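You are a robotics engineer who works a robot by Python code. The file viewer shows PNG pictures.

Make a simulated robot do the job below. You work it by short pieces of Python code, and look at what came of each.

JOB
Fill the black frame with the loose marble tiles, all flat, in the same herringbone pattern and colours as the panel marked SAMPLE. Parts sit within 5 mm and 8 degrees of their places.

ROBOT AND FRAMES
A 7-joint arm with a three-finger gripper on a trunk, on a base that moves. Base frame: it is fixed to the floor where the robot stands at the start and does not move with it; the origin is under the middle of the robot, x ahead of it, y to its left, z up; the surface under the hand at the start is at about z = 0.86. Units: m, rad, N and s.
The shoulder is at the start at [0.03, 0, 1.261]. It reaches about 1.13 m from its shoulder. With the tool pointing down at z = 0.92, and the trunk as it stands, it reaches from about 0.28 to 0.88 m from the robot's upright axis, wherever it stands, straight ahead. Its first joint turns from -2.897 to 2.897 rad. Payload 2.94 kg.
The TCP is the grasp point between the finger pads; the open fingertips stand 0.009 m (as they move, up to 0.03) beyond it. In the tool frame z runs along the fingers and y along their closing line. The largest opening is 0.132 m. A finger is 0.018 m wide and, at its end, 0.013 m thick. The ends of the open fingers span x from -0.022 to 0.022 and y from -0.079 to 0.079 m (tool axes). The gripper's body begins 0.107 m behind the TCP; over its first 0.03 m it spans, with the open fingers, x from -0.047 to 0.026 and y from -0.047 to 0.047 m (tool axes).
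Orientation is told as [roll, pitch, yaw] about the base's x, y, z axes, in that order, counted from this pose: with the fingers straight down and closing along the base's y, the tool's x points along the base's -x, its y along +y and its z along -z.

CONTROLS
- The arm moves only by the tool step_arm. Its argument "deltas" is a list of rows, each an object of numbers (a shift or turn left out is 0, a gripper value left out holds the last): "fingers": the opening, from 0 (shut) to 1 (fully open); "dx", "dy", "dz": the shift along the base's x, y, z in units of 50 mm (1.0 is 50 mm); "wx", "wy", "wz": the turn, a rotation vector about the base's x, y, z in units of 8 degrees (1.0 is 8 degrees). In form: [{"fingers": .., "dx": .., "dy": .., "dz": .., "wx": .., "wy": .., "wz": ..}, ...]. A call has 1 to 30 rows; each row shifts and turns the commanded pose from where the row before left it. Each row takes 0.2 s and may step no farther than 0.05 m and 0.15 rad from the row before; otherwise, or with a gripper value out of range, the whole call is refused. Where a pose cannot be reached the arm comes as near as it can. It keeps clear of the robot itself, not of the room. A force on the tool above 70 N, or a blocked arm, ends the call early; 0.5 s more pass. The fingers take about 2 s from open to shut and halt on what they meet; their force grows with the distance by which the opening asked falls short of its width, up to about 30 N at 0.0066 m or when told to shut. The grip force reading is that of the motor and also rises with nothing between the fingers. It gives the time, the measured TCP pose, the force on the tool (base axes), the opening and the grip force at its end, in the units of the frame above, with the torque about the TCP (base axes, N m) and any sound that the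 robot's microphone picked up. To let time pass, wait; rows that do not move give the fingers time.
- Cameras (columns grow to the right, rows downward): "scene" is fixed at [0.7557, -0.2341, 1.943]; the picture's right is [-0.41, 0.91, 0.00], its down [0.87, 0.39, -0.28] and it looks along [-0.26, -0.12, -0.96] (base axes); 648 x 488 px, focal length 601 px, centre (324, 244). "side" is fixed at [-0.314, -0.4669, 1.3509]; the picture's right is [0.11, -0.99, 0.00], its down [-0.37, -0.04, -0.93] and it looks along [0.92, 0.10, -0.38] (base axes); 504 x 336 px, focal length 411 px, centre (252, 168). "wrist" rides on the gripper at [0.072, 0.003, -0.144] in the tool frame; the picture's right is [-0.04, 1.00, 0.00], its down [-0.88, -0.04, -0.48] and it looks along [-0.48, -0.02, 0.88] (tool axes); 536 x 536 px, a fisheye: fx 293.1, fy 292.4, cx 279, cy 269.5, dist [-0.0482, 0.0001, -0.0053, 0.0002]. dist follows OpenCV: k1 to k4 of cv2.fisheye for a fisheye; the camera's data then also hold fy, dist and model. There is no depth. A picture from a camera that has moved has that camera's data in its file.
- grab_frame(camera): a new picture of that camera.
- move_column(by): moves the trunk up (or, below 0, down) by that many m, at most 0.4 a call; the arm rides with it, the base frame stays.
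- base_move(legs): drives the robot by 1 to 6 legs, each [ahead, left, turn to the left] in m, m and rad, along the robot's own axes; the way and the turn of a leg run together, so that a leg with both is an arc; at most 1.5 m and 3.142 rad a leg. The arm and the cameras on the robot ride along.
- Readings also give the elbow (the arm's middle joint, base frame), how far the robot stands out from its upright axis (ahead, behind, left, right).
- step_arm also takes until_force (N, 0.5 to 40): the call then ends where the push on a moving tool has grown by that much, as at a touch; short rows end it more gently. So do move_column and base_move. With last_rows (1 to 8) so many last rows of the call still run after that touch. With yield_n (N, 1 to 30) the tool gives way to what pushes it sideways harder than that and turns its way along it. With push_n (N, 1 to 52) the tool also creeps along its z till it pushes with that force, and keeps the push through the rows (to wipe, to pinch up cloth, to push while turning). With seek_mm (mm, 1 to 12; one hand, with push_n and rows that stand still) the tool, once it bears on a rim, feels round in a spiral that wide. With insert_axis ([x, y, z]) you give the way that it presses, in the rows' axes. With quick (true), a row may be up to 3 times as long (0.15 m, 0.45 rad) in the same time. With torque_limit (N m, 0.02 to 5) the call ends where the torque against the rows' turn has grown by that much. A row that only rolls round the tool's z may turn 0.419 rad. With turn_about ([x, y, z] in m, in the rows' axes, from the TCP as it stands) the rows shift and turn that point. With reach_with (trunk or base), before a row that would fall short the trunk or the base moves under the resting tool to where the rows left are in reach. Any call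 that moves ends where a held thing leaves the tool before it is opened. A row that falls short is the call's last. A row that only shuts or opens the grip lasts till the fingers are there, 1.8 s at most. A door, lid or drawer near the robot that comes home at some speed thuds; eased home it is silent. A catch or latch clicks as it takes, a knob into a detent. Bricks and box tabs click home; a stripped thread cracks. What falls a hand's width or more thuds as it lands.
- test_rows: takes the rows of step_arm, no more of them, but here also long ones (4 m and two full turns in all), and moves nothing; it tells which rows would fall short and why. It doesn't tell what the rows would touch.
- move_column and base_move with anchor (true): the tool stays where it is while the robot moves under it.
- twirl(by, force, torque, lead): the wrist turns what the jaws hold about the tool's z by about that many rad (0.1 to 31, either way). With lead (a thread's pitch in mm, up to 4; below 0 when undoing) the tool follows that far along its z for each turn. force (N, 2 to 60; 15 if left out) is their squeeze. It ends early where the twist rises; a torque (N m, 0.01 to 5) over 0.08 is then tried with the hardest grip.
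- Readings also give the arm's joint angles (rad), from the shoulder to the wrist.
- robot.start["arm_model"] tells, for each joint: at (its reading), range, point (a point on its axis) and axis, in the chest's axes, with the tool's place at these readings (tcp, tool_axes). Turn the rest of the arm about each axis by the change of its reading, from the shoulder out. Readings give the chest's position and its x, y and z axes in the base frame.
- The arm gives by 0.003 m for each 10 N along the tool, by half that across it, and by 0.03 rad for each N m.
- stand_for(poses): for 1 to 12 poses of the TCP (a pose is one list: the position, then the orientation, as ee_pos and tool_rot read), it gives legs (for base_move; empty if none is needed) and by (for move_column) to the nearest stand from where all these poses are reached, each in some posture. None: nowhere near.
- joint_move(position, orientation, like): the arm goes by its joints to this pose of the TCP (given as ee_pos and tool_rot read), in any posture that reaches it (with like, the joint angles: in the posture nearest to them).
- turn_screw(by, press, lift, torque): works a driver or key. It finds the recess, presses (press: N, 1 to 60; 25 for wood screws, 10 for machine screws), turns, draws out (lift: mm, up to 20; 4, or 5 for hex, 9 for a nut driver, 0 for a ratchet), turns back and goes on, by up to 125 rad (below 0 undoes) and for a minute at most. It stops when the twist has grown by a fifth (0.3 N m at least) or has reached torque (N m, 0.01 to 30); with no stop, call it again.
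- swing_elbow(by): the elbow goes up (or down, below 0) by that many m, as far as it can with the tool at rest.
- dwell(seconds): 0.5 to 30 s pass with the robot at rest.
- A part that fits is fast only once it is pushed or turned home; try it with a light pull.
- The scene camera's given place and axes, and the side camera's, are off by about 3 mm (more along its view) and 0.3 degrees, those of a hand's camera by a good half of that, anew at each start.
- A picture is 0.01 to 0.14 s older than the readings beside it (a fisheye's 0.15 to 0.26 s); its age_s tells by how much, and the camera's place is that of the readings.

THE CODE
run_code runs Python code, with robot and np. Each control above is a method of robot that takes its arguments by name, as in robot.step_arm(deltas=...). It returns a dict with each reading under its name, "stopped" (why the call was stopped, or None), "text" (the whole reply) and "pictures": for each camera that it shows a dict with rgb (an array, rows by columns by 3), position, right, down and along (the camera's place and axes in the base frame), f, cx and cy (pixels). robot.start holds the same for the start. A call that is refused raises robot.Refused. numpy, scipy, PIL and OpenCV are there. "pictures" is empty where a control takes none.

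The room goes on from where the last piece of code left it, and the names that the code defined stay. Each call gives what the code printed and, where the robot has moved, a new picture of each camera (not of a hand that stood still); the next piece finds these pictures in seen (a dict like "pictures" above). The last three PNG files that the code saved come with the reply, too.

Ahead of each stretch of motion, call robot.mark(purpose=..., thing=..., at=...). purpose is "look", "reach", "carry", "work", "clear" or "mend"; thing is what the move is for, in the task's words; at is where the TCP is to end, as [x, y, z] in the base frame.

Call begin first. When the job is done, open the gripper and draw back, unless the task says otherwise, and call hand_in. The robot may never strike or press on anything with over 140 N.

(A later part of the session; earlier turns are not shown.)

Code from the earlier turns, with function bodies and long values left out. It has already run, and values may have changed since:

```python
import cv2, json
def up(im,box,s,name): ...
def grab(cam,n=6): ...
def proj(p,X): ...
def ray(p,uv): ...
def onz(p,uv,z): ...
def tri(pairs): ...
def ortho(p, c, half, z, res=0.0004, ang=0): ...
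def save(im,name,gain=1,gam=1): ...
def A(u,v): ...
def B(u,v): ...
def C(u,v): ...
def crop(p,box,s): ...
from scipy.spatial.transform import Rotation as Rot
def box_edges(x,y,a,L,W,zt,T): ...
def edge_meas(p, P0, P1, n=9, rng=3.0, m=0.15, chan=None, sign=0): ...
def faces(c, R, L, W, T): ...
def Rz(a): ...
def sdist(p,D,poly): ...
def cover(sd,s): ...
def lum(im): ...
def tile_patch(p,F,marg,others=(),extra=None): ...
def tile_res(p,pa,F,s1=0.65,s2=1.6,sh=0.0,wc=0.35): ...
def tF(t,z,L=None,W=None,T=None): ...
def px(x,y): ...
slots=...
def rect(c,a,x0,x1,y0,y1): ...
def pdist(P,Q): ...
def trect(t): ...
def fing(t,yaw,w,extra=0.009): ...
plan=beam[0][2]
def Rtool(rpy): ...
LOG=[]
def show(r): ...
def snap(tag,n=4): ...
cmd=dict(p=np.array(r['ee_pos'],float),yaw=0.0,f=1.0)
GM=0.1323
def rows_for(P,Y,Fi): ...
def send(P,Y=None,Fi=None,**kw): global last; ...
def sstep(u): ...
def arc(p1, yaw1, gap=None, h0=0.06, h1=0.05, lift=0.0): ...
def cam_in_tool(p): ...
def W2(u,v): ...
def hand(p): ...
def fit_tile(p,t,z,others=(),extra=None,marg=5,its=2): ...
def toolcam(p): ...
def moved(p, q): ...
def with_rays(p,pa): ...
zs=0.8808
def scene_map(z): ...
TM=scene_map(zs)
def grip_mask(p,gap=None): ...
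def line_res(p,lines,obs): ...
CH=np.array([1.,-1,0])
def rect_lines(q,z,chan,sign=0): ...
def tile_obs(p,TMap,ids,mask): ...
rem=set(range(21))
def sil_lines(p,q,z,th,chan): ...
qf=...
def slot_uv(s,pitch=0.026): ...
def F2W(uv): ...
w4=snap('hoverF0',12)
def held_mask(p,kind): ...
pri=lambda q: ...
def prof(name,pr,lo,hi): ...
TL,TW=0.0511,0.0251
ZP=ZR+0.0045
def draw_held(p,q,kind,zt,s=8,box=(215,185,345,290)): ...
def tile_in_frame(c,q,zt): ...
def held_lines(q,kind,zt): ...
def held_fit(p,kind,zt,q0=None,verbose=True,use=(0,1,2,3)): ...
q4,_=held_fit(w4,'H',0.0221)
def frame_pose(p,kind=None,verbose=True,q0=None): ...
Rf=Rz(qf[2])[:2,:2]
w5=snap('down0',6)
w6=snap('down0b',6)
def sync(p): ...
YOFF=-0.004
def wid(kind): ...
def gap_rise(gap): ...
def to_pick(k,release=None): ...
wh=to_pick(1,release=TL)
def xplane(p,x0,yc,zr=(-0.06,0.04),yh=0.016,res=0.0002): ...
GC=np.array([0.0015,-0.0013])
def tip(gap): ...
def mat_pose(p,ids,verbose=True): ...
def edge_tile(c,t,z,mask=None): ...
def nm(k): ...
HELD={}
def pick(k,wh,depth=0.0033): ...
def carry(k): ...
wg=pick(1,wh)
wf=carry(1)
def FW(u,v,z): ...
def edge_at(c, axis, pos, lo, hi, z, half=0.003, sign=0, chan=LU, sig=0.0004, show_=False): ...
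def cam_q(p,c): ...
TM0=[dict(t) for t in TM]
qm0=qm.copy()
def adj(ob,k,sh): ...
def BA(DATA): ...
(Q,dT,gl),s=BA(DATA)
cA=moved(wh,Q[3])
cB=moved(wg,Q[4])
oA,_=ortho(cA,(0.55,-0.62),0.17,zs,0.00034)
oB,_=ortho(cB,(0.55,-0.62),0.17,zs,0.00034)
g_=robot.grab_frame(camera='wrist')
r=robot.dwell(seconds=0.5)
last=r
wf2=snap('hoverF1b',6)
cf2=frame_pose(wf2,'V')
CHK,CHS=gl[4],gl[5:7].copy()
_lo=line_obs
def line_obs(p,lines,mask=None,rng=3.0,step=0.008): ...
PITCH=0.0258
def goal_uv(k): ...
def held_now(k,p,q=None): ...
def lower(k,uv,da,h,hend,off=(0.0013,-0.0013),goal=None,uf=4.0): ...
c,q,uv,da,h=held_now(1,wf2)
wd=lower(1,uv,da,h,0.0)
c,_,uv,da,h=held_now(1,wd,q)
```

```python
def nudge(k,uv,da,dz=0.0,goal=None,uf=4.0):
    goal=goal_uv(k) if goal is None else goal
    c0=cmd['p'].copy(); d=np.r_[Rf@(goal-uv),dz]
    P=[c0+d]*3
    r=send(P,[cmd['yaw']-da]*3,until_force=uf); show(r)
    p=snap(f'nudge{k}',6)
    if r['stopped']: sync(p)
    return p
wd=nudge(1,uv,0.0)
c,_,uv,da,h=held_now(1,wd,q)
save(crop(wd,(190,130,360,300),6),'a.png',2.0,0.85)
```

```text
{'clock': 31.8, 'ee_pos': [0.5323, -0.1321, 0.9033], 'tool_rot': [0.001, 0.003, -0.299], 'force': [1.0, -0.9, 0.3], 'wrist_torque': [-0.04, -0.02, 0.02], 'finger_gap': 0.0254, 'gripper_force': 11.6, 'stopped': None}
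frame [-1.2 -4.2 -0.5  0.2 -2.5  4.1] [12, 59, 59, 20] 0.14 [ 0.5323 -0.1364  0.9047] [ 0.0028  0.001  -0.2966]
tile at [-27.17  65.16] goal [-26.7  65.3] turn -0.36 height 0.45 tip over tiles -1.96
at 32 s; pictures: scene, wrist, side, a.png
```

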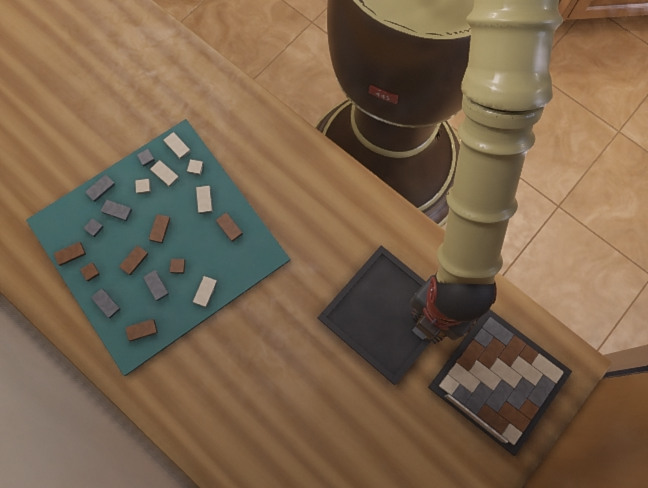

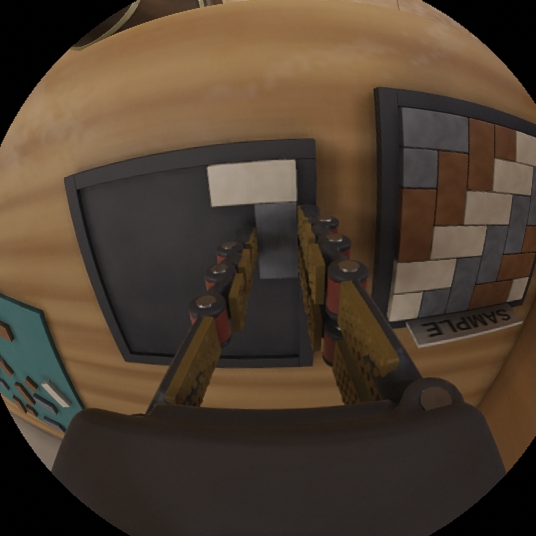

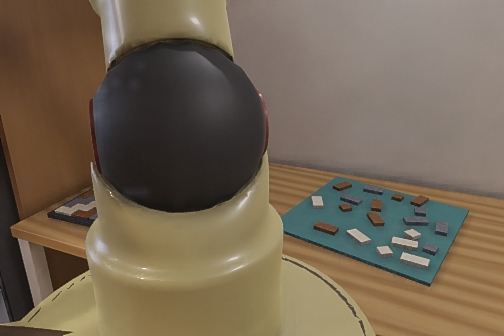

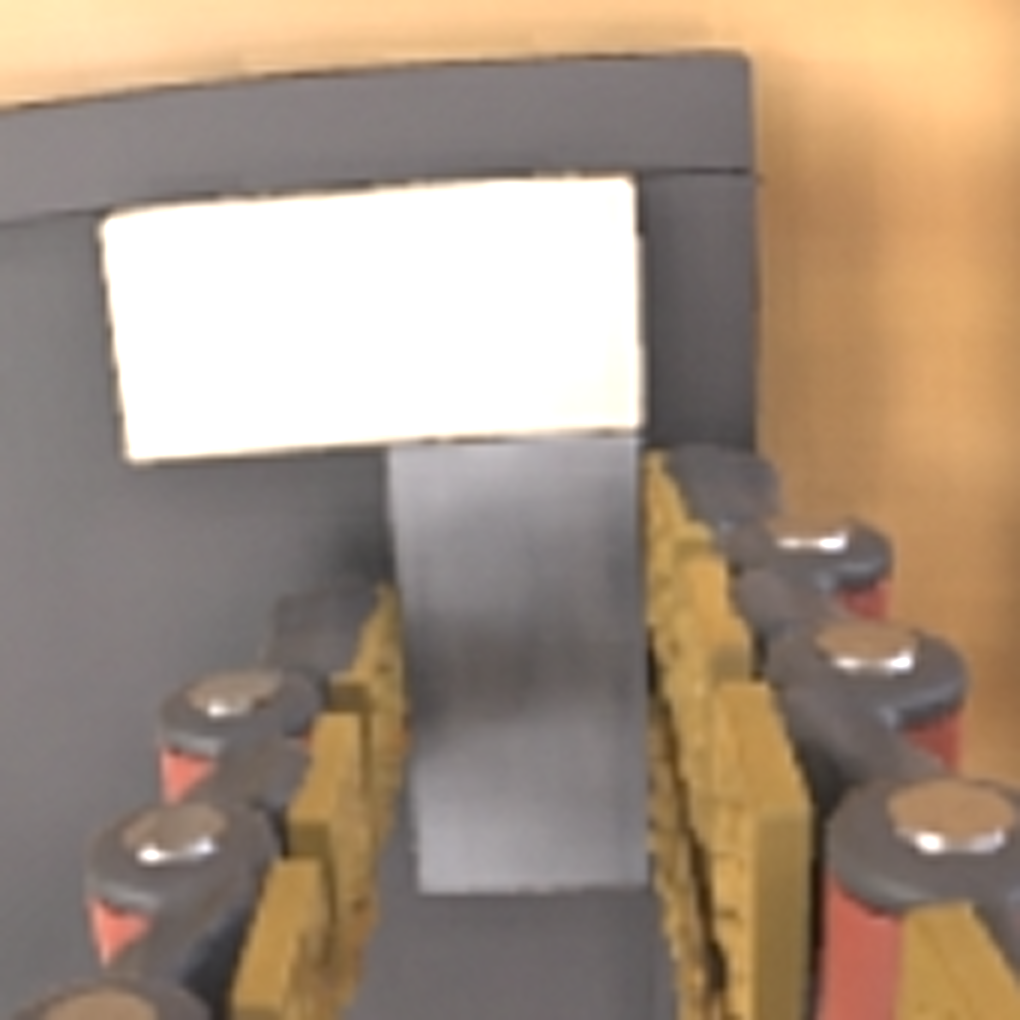

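```python
_arc=arc
def arc(*a,**k):
    P,Y,Fi=_arc(*a,**k)
    return P+[P[-1]]*3,Y+[Y[-1]]*3,Fi+[Fi[-1]]*3
def pick(k,wh,depth=0.0031):
    i,yw,_=plan[k]; t=TM[i]; kind=slots[k][1]; W_=wid(kind)
    c,ob,to=mat_pose(wh,list(rem)); hp,hR,he=hand(c)
    q,res=edge_tile(c,t,zs); dq=q[:3]-[t['x'],t['y'],t['a']]
    print('tile check',np.round(dq*[1e3,1e3,57.3],2),round(q[3]*1e3,2),round(res,2))
    assert np.abs(dq[:2]).max()<0.0015 and abs(dq[2])<0.07
    yw=yw+dq[2]*0.5; zg=tip(W_)-depth
    tg=np.array([t['x']+dq[0]/2,t['y']+dq[1]/2,zs])-Rot.from_euler('z',yw-he[2]).as_matrix()@hR@np.r_[GC,zg]
    d=tg-hp; dy=yw-he[2]; c0=cmd['p'].copy(); print('move',np.round(d*1e3,1),round(dy*57.3,2))
    assert np.abs(d[:2]).max()<0.006 and -0.03<d[2]<-0.012
    fr=[(.6,.35),(1,.8),(1,1),(1,1),(1,1)]
    g_=(W_-0.003)/GM
    r=send([c0+d*[a,a,b] for a,b in fr],[cmd['yaw']+dy*a for a,b in fr],[cmd['f']]*3+[g_]*2); show(r)
    wg=snap(f'grip{k}'); rem.discard(i)
    c,ob,to=mat_pose(wg,list(rem)); hp2,hR2,_=hand(c)
    zt=(hR2.T@(np.array([t['x'],t['y'],zs])-hp2))[2]
    print('zt',round(zt*1e3,2),'aimed',round(zg*1e3,2))
    HELD[k]=dict(zt=0.75*zt+0.25*zg)
    assert abs(r['finger_gap']-W_)<0.002 and r['gripper_force']>4 and tip(W_)-zt>0.0015
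    return wg
OFF3=np.array([0.0012,0.0045,-0.0003])
def view(k,c,name='a.png'):
    o,_=ortho(c,qf[:2],0.1,ZP,0.0002,ang=qf[2]); o=255*np.clip(o*1.7/255,0,1)**.8
    for j in range(k+1):
        s=slots[j]; g_=goal_uv(j); hu=(TL if s[1]=='V' else TW)/2; hv=(TL if s[1]=='H' else TW)/2
        for a in (-1,1):
            for b in (-1,1):
                cv2.circle(o,(int(round(499.5-(g_[1]+b*hv)/0.0002)),int(round(499.5-(g_[0]+a*hu)/0.0002))),2,(255,0,0),-1)
    save(o,name)
wh=to_pick(2,release=TW)
wg=pick(2,wh)
wf=carry(2); c,q,uv,da,h=held_now(2,wf)
view(2,c); save(draw_held(wf,HELD[2]['qraw'],'S',HELD[2]['zt'],s=7,box=(205,170,345,290)),'b.png')
```

```text
{'clock': 37.7, 'ee_pos': [0.6928, -0.7297, 0.9262], 'tool_rot': [0.001, -0.001, -0.561], 'force': [-0.8, 0.3, -0.2], 'wrist_torque': [0.0, -0.03, 0.01], 'finger_gap': 0.034, 'gripper_force': 0.1, 'stopped': None}
hoverM2 edges [ 0.4 -2.8 -0.6 -0.3 -0.2  5.3] 69 all [ 0.4 -2.9 -0.9 -0.7 -1.3  4.9] 8 0.26
tile check [ 0.32 -0.26 -0.08] -0.06 0.22
move [  1.1  -1.4 -23.2] 0.02
{'clock': 40.0, 'ee_pos': [0.6945, -0.7309, 0.901], 'tool_rot': [0.001, 0.005, -0.56], 'force': [0.7, 0.6, 1.1], 'wrist_torque': [-0.04, 0.0, -0.01], 'finger_gap': 0.0254, 'gripper_force': 11.9, 'stopped': None}
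grip2 edges [ 0.  -2.2 -1.4 -0.1 -0.3  4.6] 63 all [-0.1 -2.3 -1.6 -0.8 -2.1  4.1] 6 0.29
zt 20.75 aimed 22.06
{'clock': 44.7, 'ee_pos': [0.4815, -0.1749, 0.922], 'tool_rot': [-0.001, 0.003, -0.295], 'force': [-0.8, -0.3, 0.0], 'wrist_torque': [0.03, 0.0, 0.0], 'finger_gap': 0.0254, 'gripper_force': 11.5, 'stopped': None}
held [ 1.92 -1.41  0.54 -0.31  0.2 ] [(20, 0.37), (20, 0.25), (19, 0.47), (18, 0.6)]
frame [-1.9 -2.5  0.5 -0.2 -4.5  5. ] [19, 59, 35, 22] 0.16 [ 0.481  -0.176   0.9232] [ 0.0018 -0.0018 -0.2906]
tile at [-65.38  12.29] goal [-65.4  13.7] turn -0.04 height 20.66 tip over tiles 16.58
at 45 s; pictures: scene, wrist, side, a.png, b.png
```

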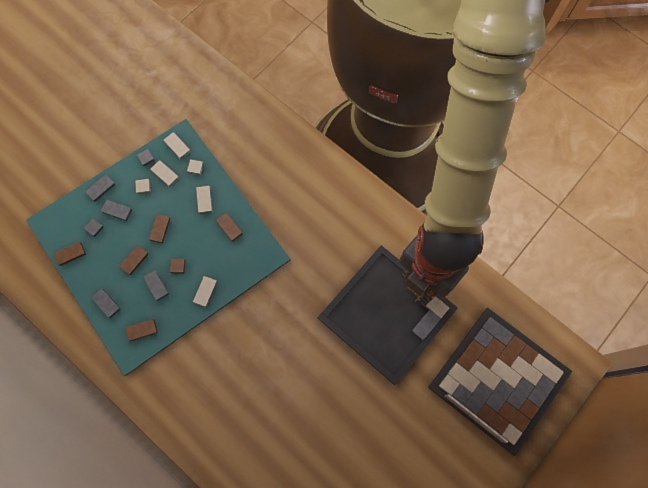

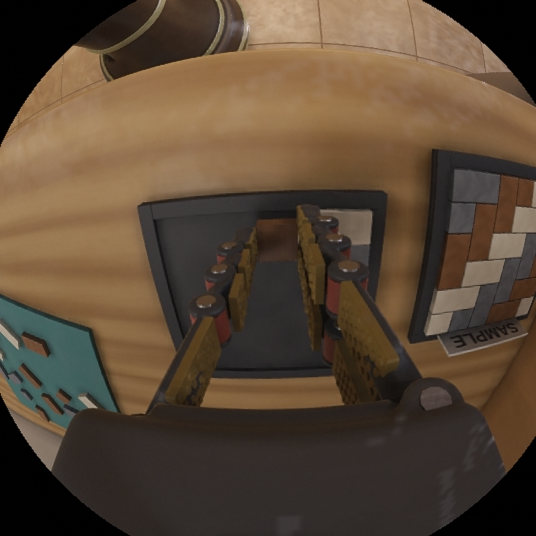

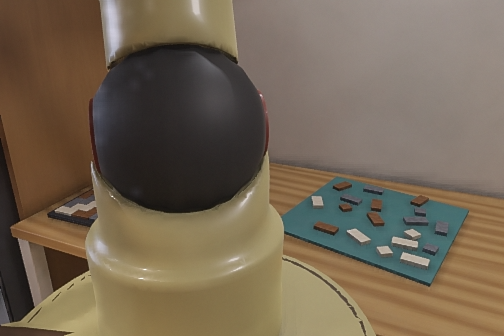

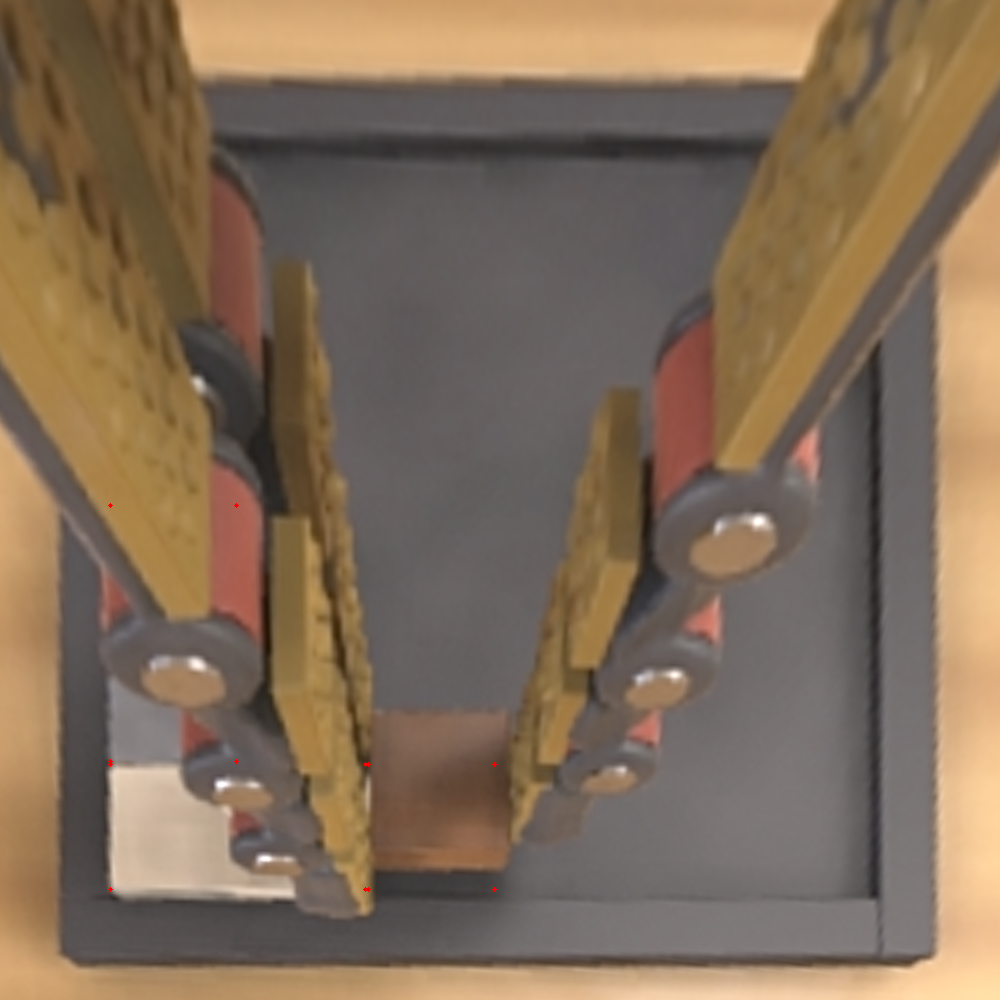

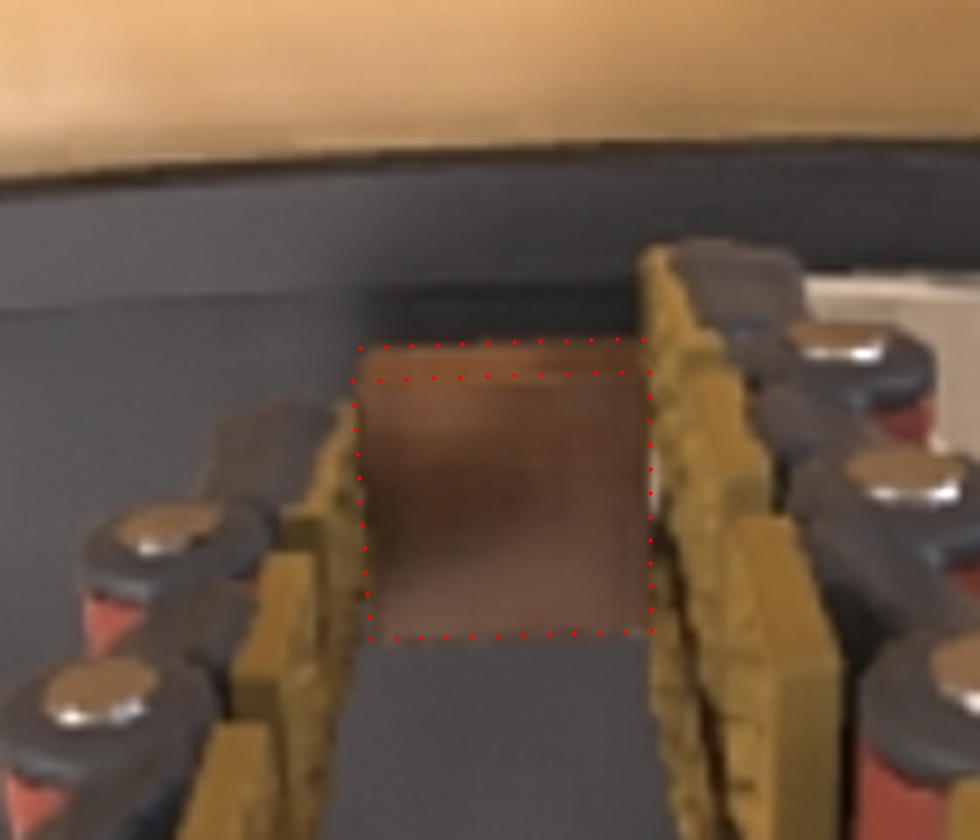

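```python
def hend_for(k,over=0.0): return tip(wid(slots[k][1]))-HELD[k]['zt']+over
wd=lower(2,uv,da,h,hend_for(2),off=(0.0013,-0.0016),goal=goal_uv(2)+[0.0003,0])
print(last['text'])
c,_,uv,da,h=held_now(2,wd,q)
save(crop(wd,(200,170,360,300),7),'a.png',2.0,0.85)
```

```text
{'clock': 46.5, 'ee_pos': [0.4838, -0.1743, 0.9092], 'tool_rot': [0.001, 0.003, -0.295], 'force': [-0.8, 1.3, 3.2], 'wrist_torque': [0.08, -0.01, 0.02], 'finger_gap': 0.0254, 'gripper_force': 11.8, 'stopped': "stopped in row 6: the force on the tool changed by as much as was asked; the commanded pose now lies on the row's line, as far along as the tool got"}
clock: 46.5
ee_pos: [0.4838, -0.1743, 0.9092]
tool_rot: [0.001, 0.003, -0.295]
force: [-0.8, 1.3, 3.2]
wrist_torque: [0.08, -0.01, 0.02]
finger_gap: 0.0254
gripper_force: 11.8
joint angles: [-0.382, 0.44, 0.684, 1.518, 0.009, 0.494, 0.667]
elbow: [0.2625, -0.2635, 1.5224]
joints allow a turn about the tool's z of: [2.269, -3.665]
trunk travel left (down, up): [-0.325, 0.215]
robot x, y, heading: [-0.0616, -0.3795, -0.002]
stands out: [0.607, 0.279, 0.275, 0.27]
chest position: [-0.0555, -0.3779, 1.2598]
chest axes: [[1.0, -0.001, -0.0043], [0.001, 1.0, -0.0027], [0.0043, 0.0027, 1.0]]
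stopped in row 6: the force on the tool changed by as much as was asked; the commanded pose now lies on the row's line, as far along as the tool got
frame [-1.  -4.5  1.  -0.2 -2.1  4.8] [19, 59, 34, 24] 0.15 [ 0.4826 -0.1768  0.909 ] [ 0.0031 -0.0008 -0.2896]
tile at [-63.71  12.01] goal [-65.4  13.7] turn 0.02 height 6.47 tip over tiles 2.39
at 46 s; pictures: scene, wrist, side, a.png
```

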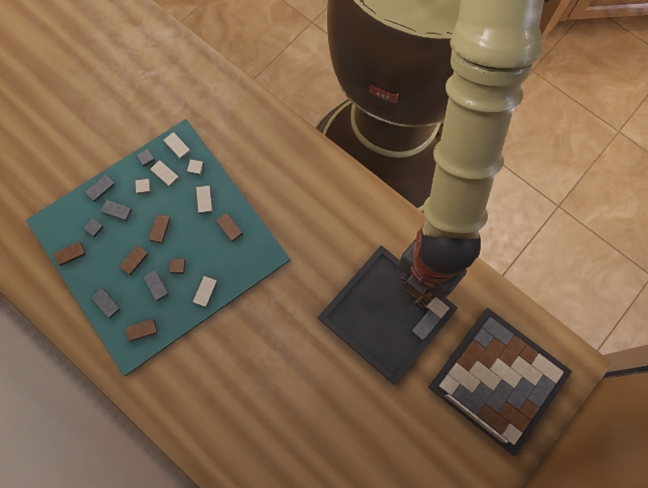

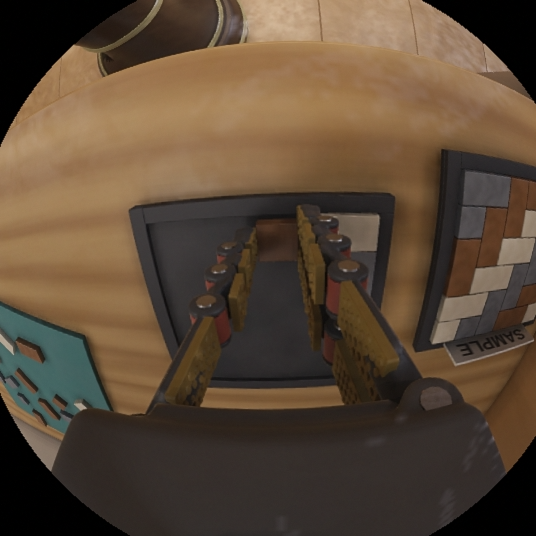

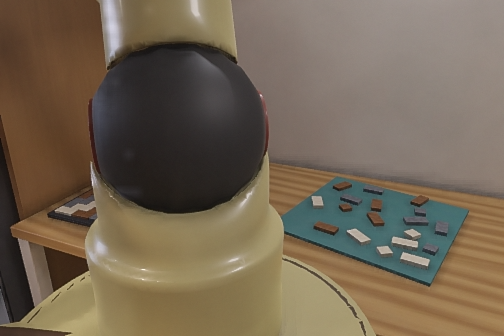

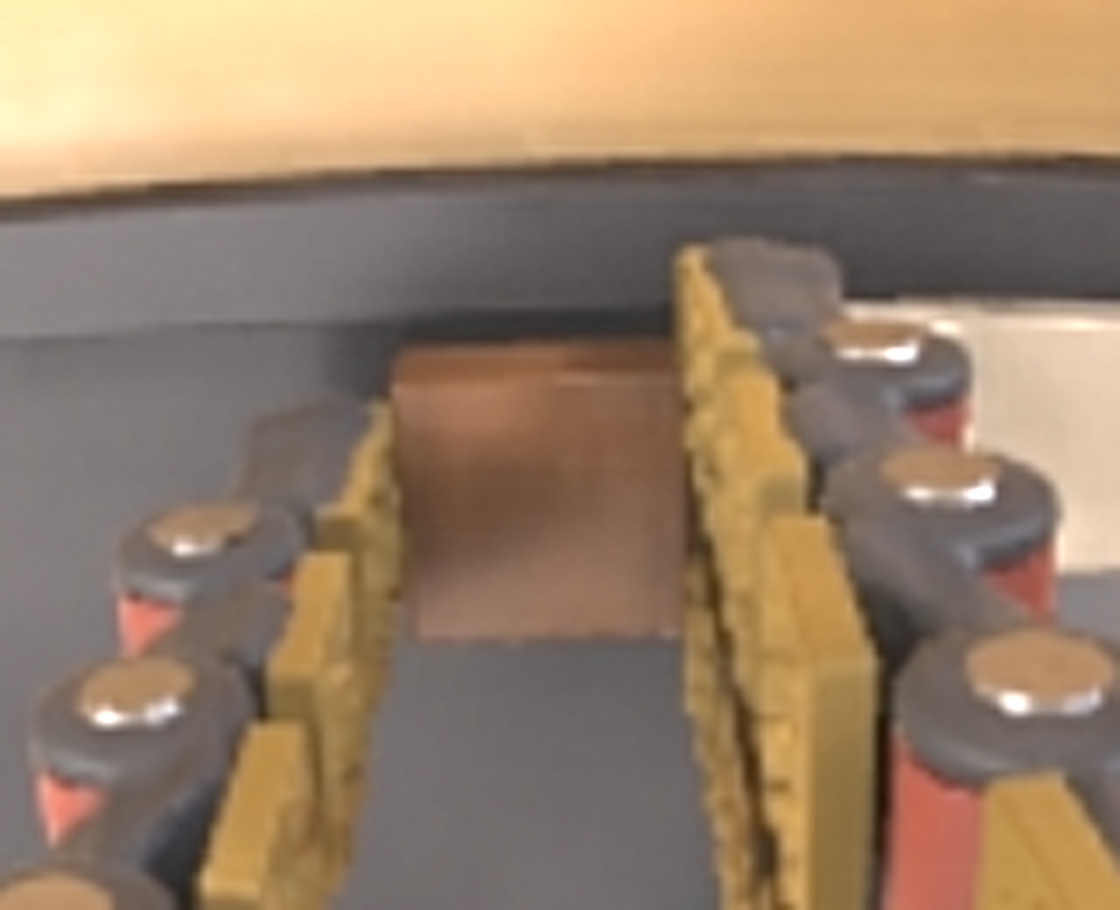

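```python
def tip(gap): return 0.0278 if gap>0.04 else 0.0275
wd=nudge(2,uv,0.0,dz=0.0016,goal=goal_uv(2)+[0.0006,0],uf=8.0)
c,_,uv,da,h=held_now(2,wd,q)
save(crop(wd,(200,170,360,300),7),'a.png',2.0,0.85)
```

```text
{'clock': 47.2, 'ee_pos': [0.4819, -0.1729, 0.9102], 'tool_rot': [-0.001, 0.003, -0.295], 'force': [-0.8, -0.3, -0.3], 'wrist_torque': [0.01, 0.02, 0.03], 'finger_gap': 0.0254, 'gripper_force': 11.2, 'stopped': None}
frame [ 0.2 -3.9  0.2 -0.3 -5.2  5.4] [19, 59, 34, 24] 0.16 [ 0.4816 -0.176   0.9098] [ 0.0003 -0.0019 -0.2904]
tile at [-64.87  12.47] goal [-65.4  13.7] turn -0.03 height 7.24 tip over tiles 0.82
at 47 s; pictures: scene, wrist, side, a.png
```

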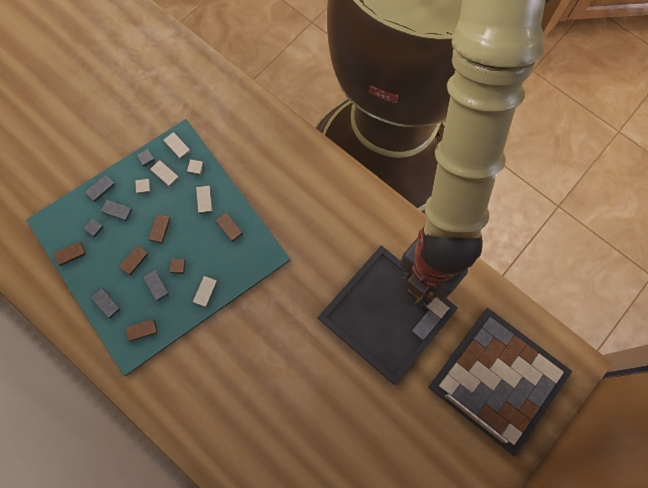

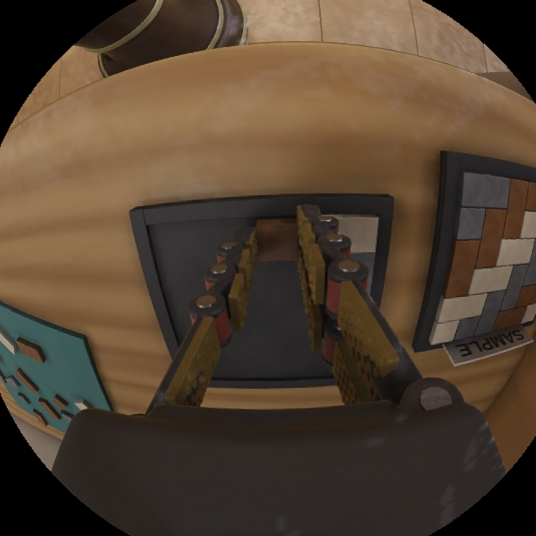

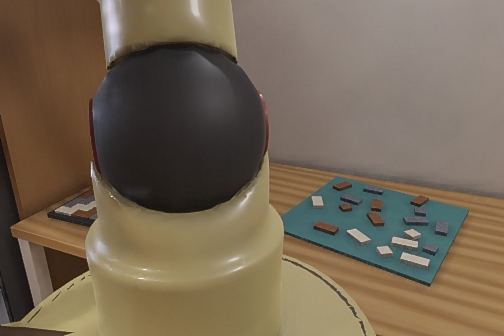

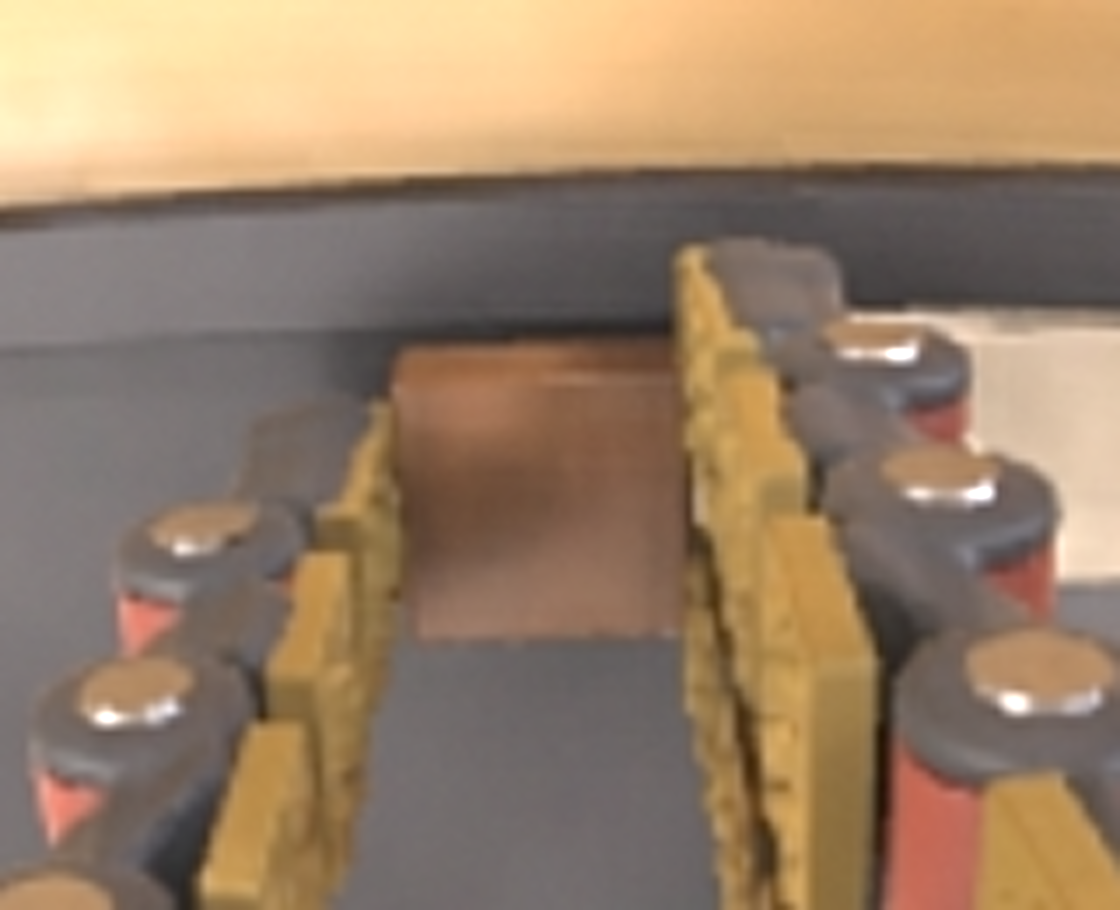

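```python
def to_pick(k,release=None,last_mm=None):
    i,yw,_=plan[k]; t=TM[i]; kind=slots[k][1]
    tg=np.array([t['x'],t['y'],zs+0.024+0.020])-Rtool([0,0,yw])@np.r_[GC,0]+OFF3
    if release: let_go(release,last_mm)
    robot.mark(purpose='reach',thing=nm(k),at=[float(tg[0]),float(tg[1]),float(tg[2]-0.020)])
    P,Y,Fi=arc(tg,yw+YOFF,gap=wid(kind)+0.009,h0=0.05,h1=0.045,lift=0.013)
    r=send(P,Y,Fi); show(r)
    return snap(f'hoverM{k}')
def let_go(release,last_mm=None):
    if last_mm is None:
        robot.mark(purpose='clear',thing='marble tile just laid',at=[float(v) for v in cmd['p']+[0,0,0.013]])
        send([cmd['p'].copy()],None,[(release+0.005)/GM])
    else:
        p1=cmd['p']+np.r_[Rf@np.array(last_mm[:2]),last_mm[2]]*1e-3
        send([p1,p1,p1],None,[cmd['f'],cmd['f'],(release+0.005)/GM])
        robot.mark(purpose='clear',thing='marble tile just laid',at=[float(v) for v in cmd['p']+[0,0,0.013]])
    return snap('released',3)
def scene_view(k,name='a.png'):
    sc=grab('scene',6); view(k,sc,name); return sc
wh=to_pick(3,release=TW,last_mm=(0,0.9,-0.2))
sc=scene_view(2)
save(crop(LOG[-2],(200,170,360,300),7),'b.png',2.0,0.85)
```

```text
{'clock': 52.2, 'ee_pos': [0.6406, -0.5195, 0.9236], 'tool_rot': [0.002, 0.002, -1.501], 'force': [0.2, 0.3, 0.3], 'wrist_torque': [-0.02, 0.01, 0.01], 'finger_gap': 0.06, 'gripper_force': 0.0, 'stopped': None}
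at 52 s; pictures: scene, wrist, side, a.png, b.png
```

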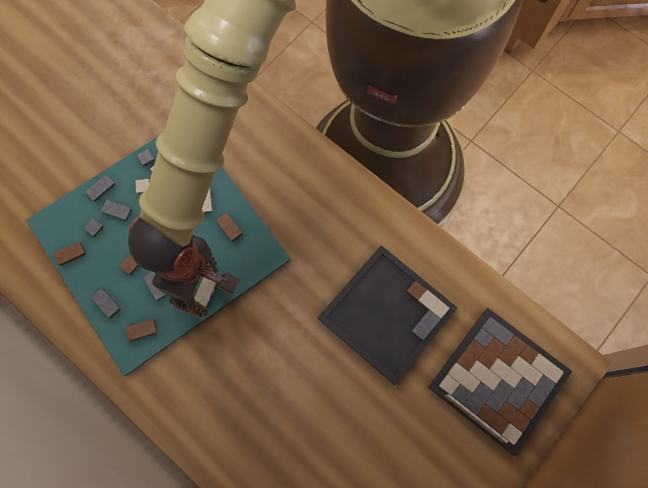

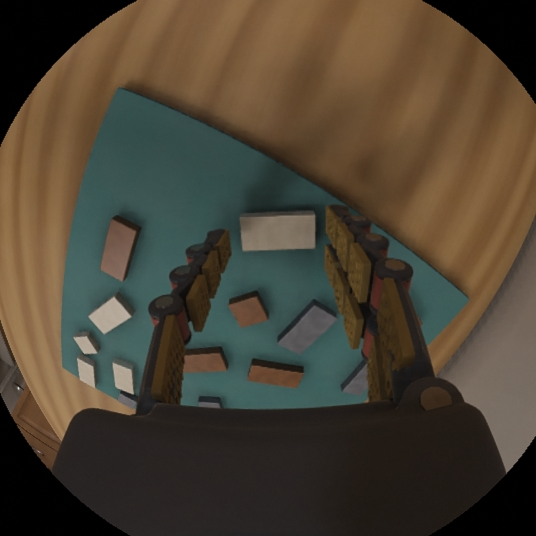

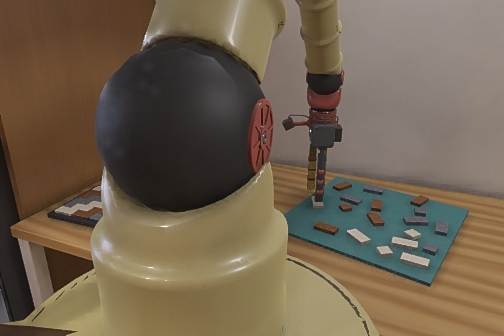

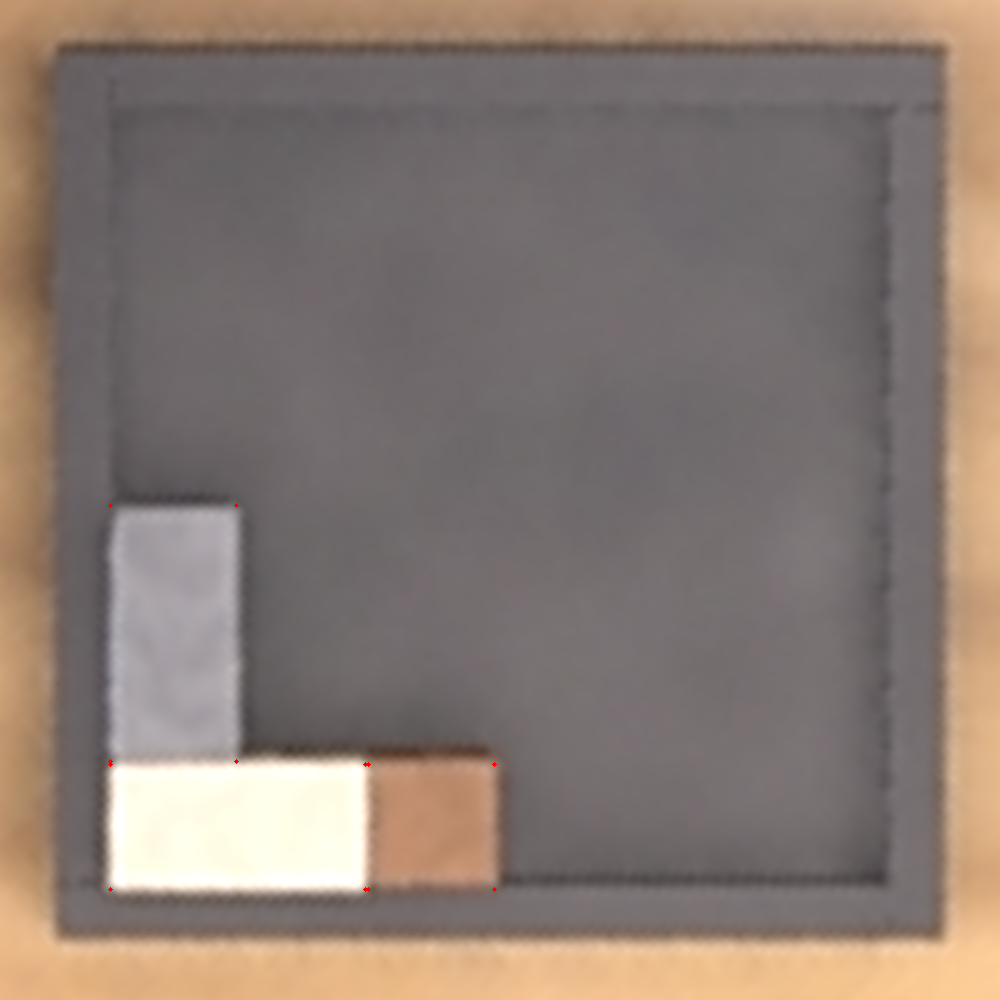

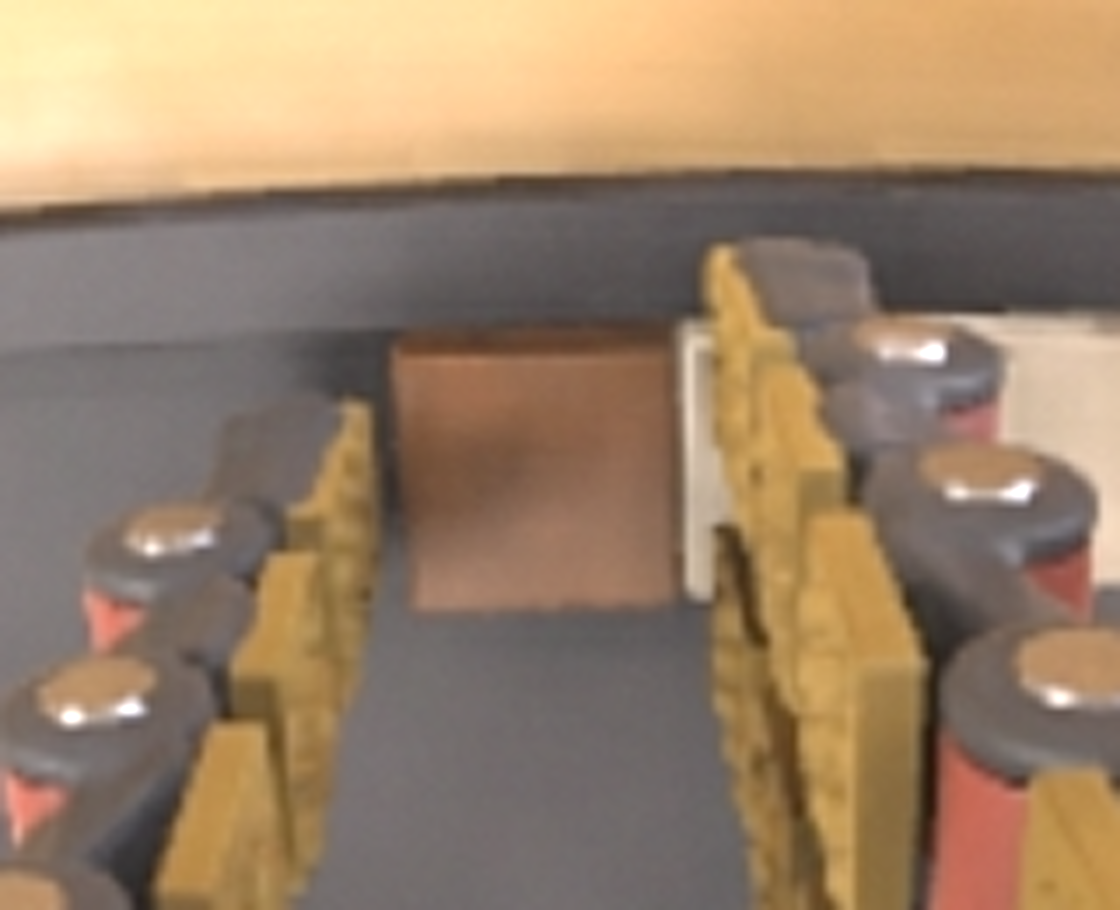

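```python
def cycle_a(k,wh,depth=0.0037):
    wg=pick(k,wh,depth)
    wf=carry(k); st=held_now(k,wf)
    return wf,st
wf,(c,q,uv,da,h)=cycle_a(3,wh)
view(3,c,'a.png')
wd=lower(3,uv,da,h,hend_for(3,0.0008),off=(0.0018,-0.0015),goal=goal_uv(3)+[-0.0002,0.0002])
c,_,uv,da,h=held_now(3,wd,q)
save(crop(wd,(190,150,370,300),6),'b.png',2.0,0.85)
```

```text
hoverM3 edges [-2.5 -4.9 -1.   0.3 -0.6  3.3] 96 all [-2.1 -5.1 -0.8  0.9  0.1  3.6] 8 0.18
tile check [ 0.31 -0.39 -0.12] 0.33 0.18
move [  0.4  -1.8 -18.5] -0.08
{'clock': 54.4, 'ee_pos': [0.6405, -0.5218, 0.9049], 'tool_rot': [0.001, 0.004, -1.501], 'force': [0.9, -0.1, -0.5], 'wrist_torque': [0.03, -0.05, 0.01], 'finger_gap': 0.0515, 'gripper_force': 11.6, 'stopped': None}
grip3 edges [-2.6 -3.5 -0.6  0.2 -0.4  3.1] 98 all [-1.9 -3.8 -0.4  2.1  1.7  3.1] 5 0.22
zt 24.43 aimed 24.1
{'clock': 58.3, 'ee_pos': [0.5117, -0.1671, 0.9237], 'tool_rot': [-0.003, 0.002, -0.296], 'force': [0.4, -0.6, -0.8], 'wrist_torque': [-0.02, 0.02, 0.0], 'finger_gap': 0.0515, 'gripper_force': 11.8, 'stopped': None}
held [ 2.63 -1.21  0.32 -0.05 -0.39] [(20, 0.19), (20, 0.19), (20, 0.21), (20, 0.24)]
frame [-0.1 -5.  -0.1  0.  -3.6  4.7] [15, 59, 40, 35] 0.14 [ 0.5114 -0.1701  0.9238] [-0.0035 -0.0019 -0.2937]
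tile at [-38.69  26.66] goal [-39.6  26.6] turn -0.15 height 17.95 tip over tiles 14.5
{'clock': 60.1, 'ee_pos': [0.5099, -0.1664, 0.9086], 'tool_rot': [-0.004, 0.002, -0.296], 'force': [-0.5, -0.4, -0.5], 'wrist_torque': [-0.01, 0.04, 0.0], 'finger_gap': 0.0515, 'gripper_force': 11.4, 'stopped': None}
frame [-0.9 -5.7  0.4 -0.2 -3.   6.2] [15, 59, 40, 35] 0.14 [ 0.5099 -0.1701  0.9098] [-0.002  -0.0015 -0.2938]
tile at [-40.18  26.31] goal [-39.6  26.6] turn -0.16 height 3.97 tip over tiles 0.51
at 60 s; pictures: scene, wrist, side, a.png, b.png
```

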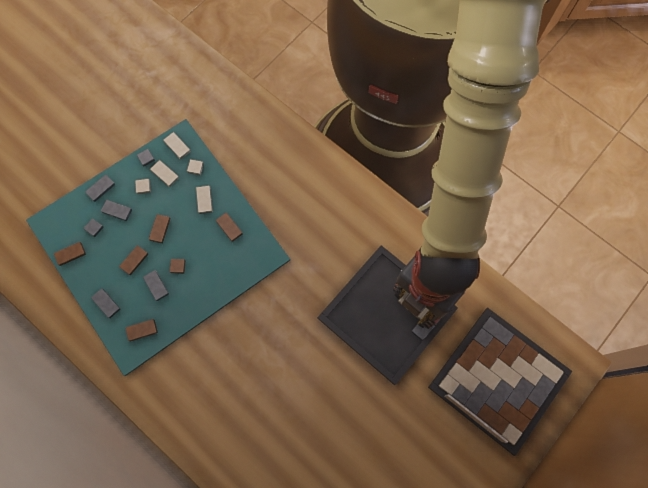

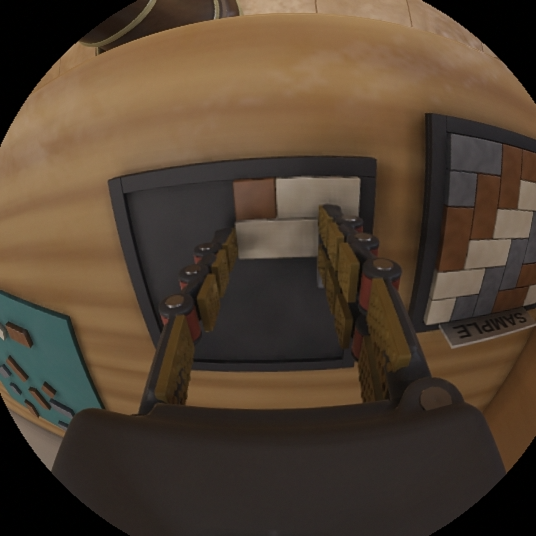

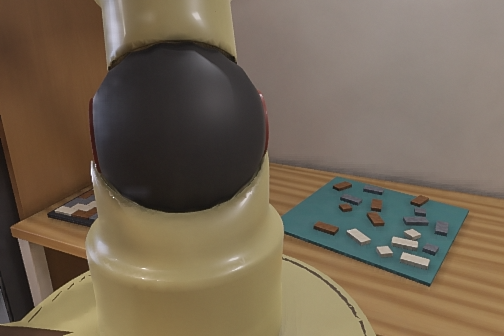

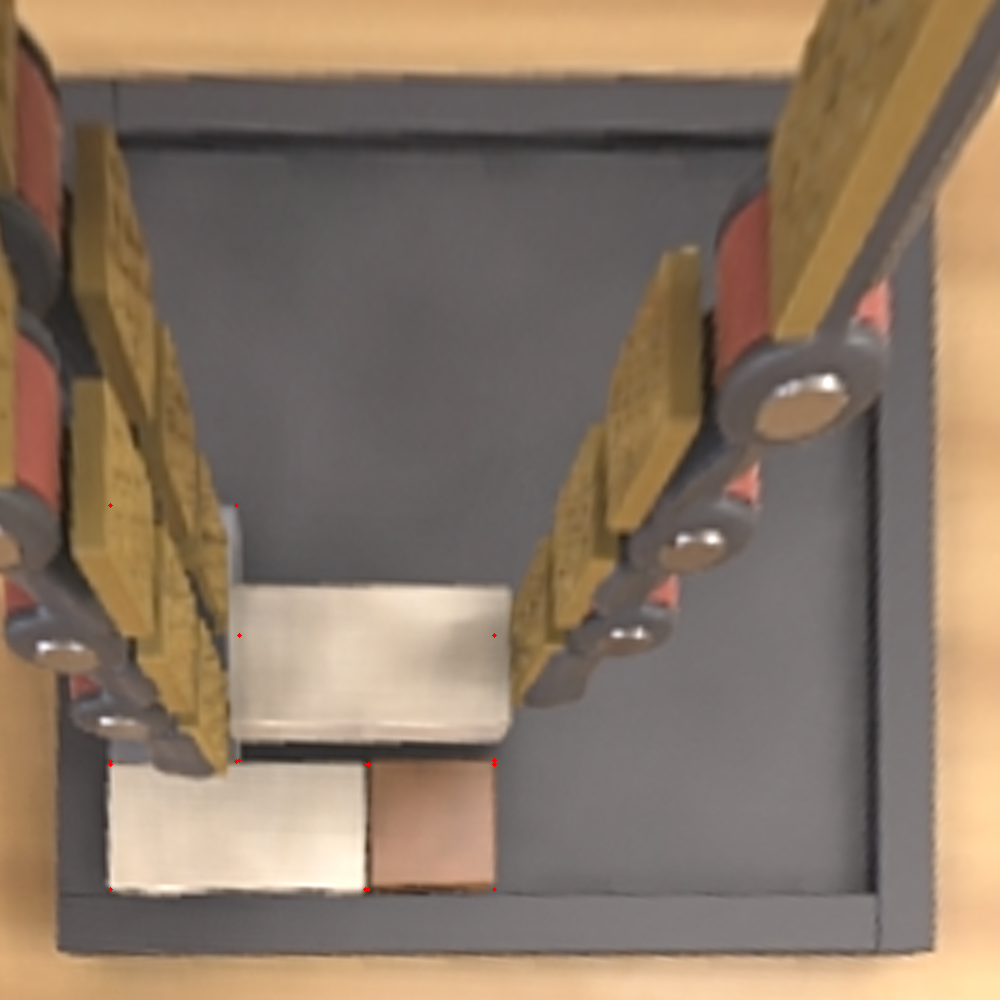

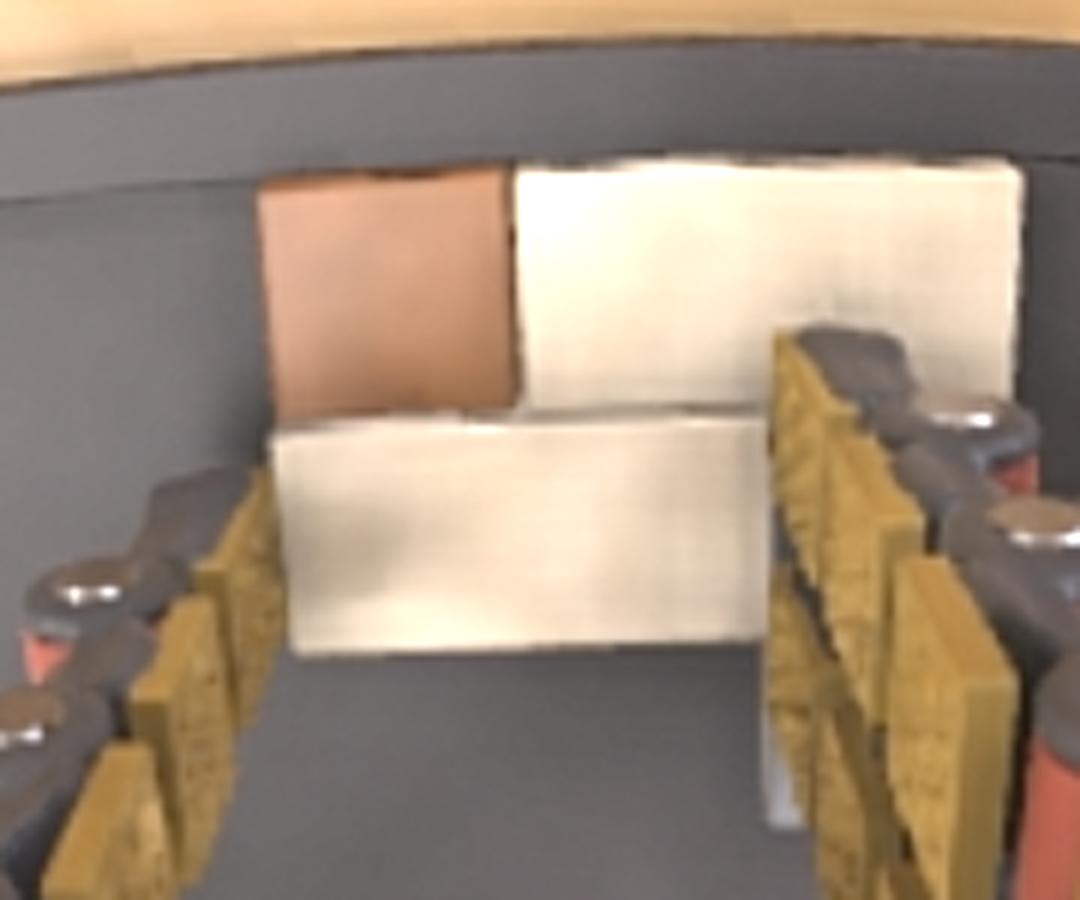

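```python
def extents(k):
    s=slots[k]; return (TL if s[1]=='V' else TW)/2,(TL if s[1]=='H' else TW)/2
def check_last(c,k):
    g_=goal_uv(k); hu,hv=extents(k)
    fu=[edge_at(c,0,g_[0]+hu,g_[1]+a*hv,g_[1]+b*hv,ZP,sign=-1)[0]-(g_[0]+hu)*1e3 for a,b in ((-.8,0),(0,.8))]
    rv=[edge_at(c,1,g_[1]-hv,g_[0]+a*hu,g_[0]+b*hu,ZP,sign=1)[0]-(g_[1]-hv)*1e3 for a,b in ((-.8,0),(0,.8))]
    print('laid',k,'far edge off',np.round(fu,1),'right edge off',np.round(rv,1)); return max(fu),min(rv)
def cycle(k,last_mm=None,over=0.0008,off=(0.0018,-0.0016),gshift=(-0.0001,0.0002),hend=None,do_lower=True):
    global ST
    wh=to_pick(k,release=wid(slots[k-1][1]),last_mm=last_mm); rel=LOG[-2]
    sc=grab('scene',6); view(k-1,sc,'a.png'); fu,rv=check_last(sc,k-1)
    assert fu<1.8 and rv>-1.8
    wf,(c,q,uv,da,h)=cycle_a(k,wh); ST=(c,q,uv,da,h)
    view(k,c,'b.png')
    if not do_lower: return
    wd=lower(k,uv,da,h,hend_for(k,over) if hend is None else hend,off=off,goal=goal_uv(k)+gshift)
    c,_,uv,da,h=held_now(k,wd,q); ST=(c,q,uv,da,h)
    save(crop(wd,(190,150,370,300),5),'c.png',2.0,0.85)
cycle(4,gshift=(0.0002,0.0002))
```

```text
{'clock': 65.3, 'ee_pos': [0.5104, -0.5326, 0.9232], 'tool_rot': [0.0, 0.003, 1.089], 'force': [0.1, 0.2, 0.6], 'wrist_torque': [-0.03, 0.04, 0.01], 'finger_gap': 0.0336, 'gripper_force': 0.0, 'stopped': None}
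laid 3 far edge off [0.1 0.2] right edge off [-1.  -1.2]
hoverM4 edges [-1.9 -2.4  0.6  0.2  0.2  4.3] 67 all [-2.5 -2.2 -0.4  2.5 -4.2  3.2] 8 0.17
tile check [ 0.13  0.4  -0.23] -0.01 0.2
move [  1.6  -2.4 -18.1] -0.04
{'clock': 67.2, 'ee_pos': [0.5119, -0.5354, 0.9054], 'tool_rot': [0.005, 0.002, 1.09], 'force': [-0.5, 0.3, 0.6], 'wrist_torque': [-0.02, -0.04, 0.0], 'finger_gap': 0.0249, 'gripper_force': 11.7, 'stopped': None}
grip4 edges [-0.3 -0.9 -0.2  0.1 -0.1  5.9] 59 all [-1.  -0.9 -1.2  3.2 -4.7  5.3] 4 0.14
zt 23.42 aimed 23.8
{'clock': 71.2, 'ee_pos': [0.4882, -0.2017, 0.9221], 'tool_rot': [0.001, 0.001, -0.289], 'force': [-0.8, -0.2, -0.6], 'wrist_torque': [-0.02, -0.03, -0.02], 'finger_gap': 0.0249, 'gripper_force': 11.6, 'stopped': None}
held [ 3.25 -1.18  0.45 -0.25  0.2 ] [(19, 0.24), (20, 0.15), (18, 0.43), (18, 0.4)]
frame [-1.  -2.1  0.2 -0.5 -3.3  6.7] [32, 57, 31, 20] 0.15 [ 0.4867 -0.2034  0.9225] [ 0.0009 -0.0048 -0.2867]
tile at [-53.34 -12.25] goal [-52.5 -12.1] turn 0.21 height 17.48 tip over tiles 13.52
{'clock': 73.0, 'ee_pos': [0.4887, -0.2014, 0.91], 'tool_rot': [0.0, 0.001, -0.298], 'force': [0.6, -0.4, -0.7], 'wrist_torque': [0.0, 0.02, -0.01], 'finger_gap': 0.0249, 'gripper_force': 11.7, 'stopped': None}
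frame [-0.  -4.4 -0.1 -0.5 -3.4  5.1] [33, 59, 30, 21] 0.14 [ 0.4884 -0.2044  0.9101] [-0.0006 -0.0039 -0.2954]
tile at [-51.41 -12.74] goal [-52.5 -12.1] turn -0.29 height 5.04 tip over tiles 1.07
at 73 s; pictures: scene, wrist, side, a.png, b.png, c.png
```

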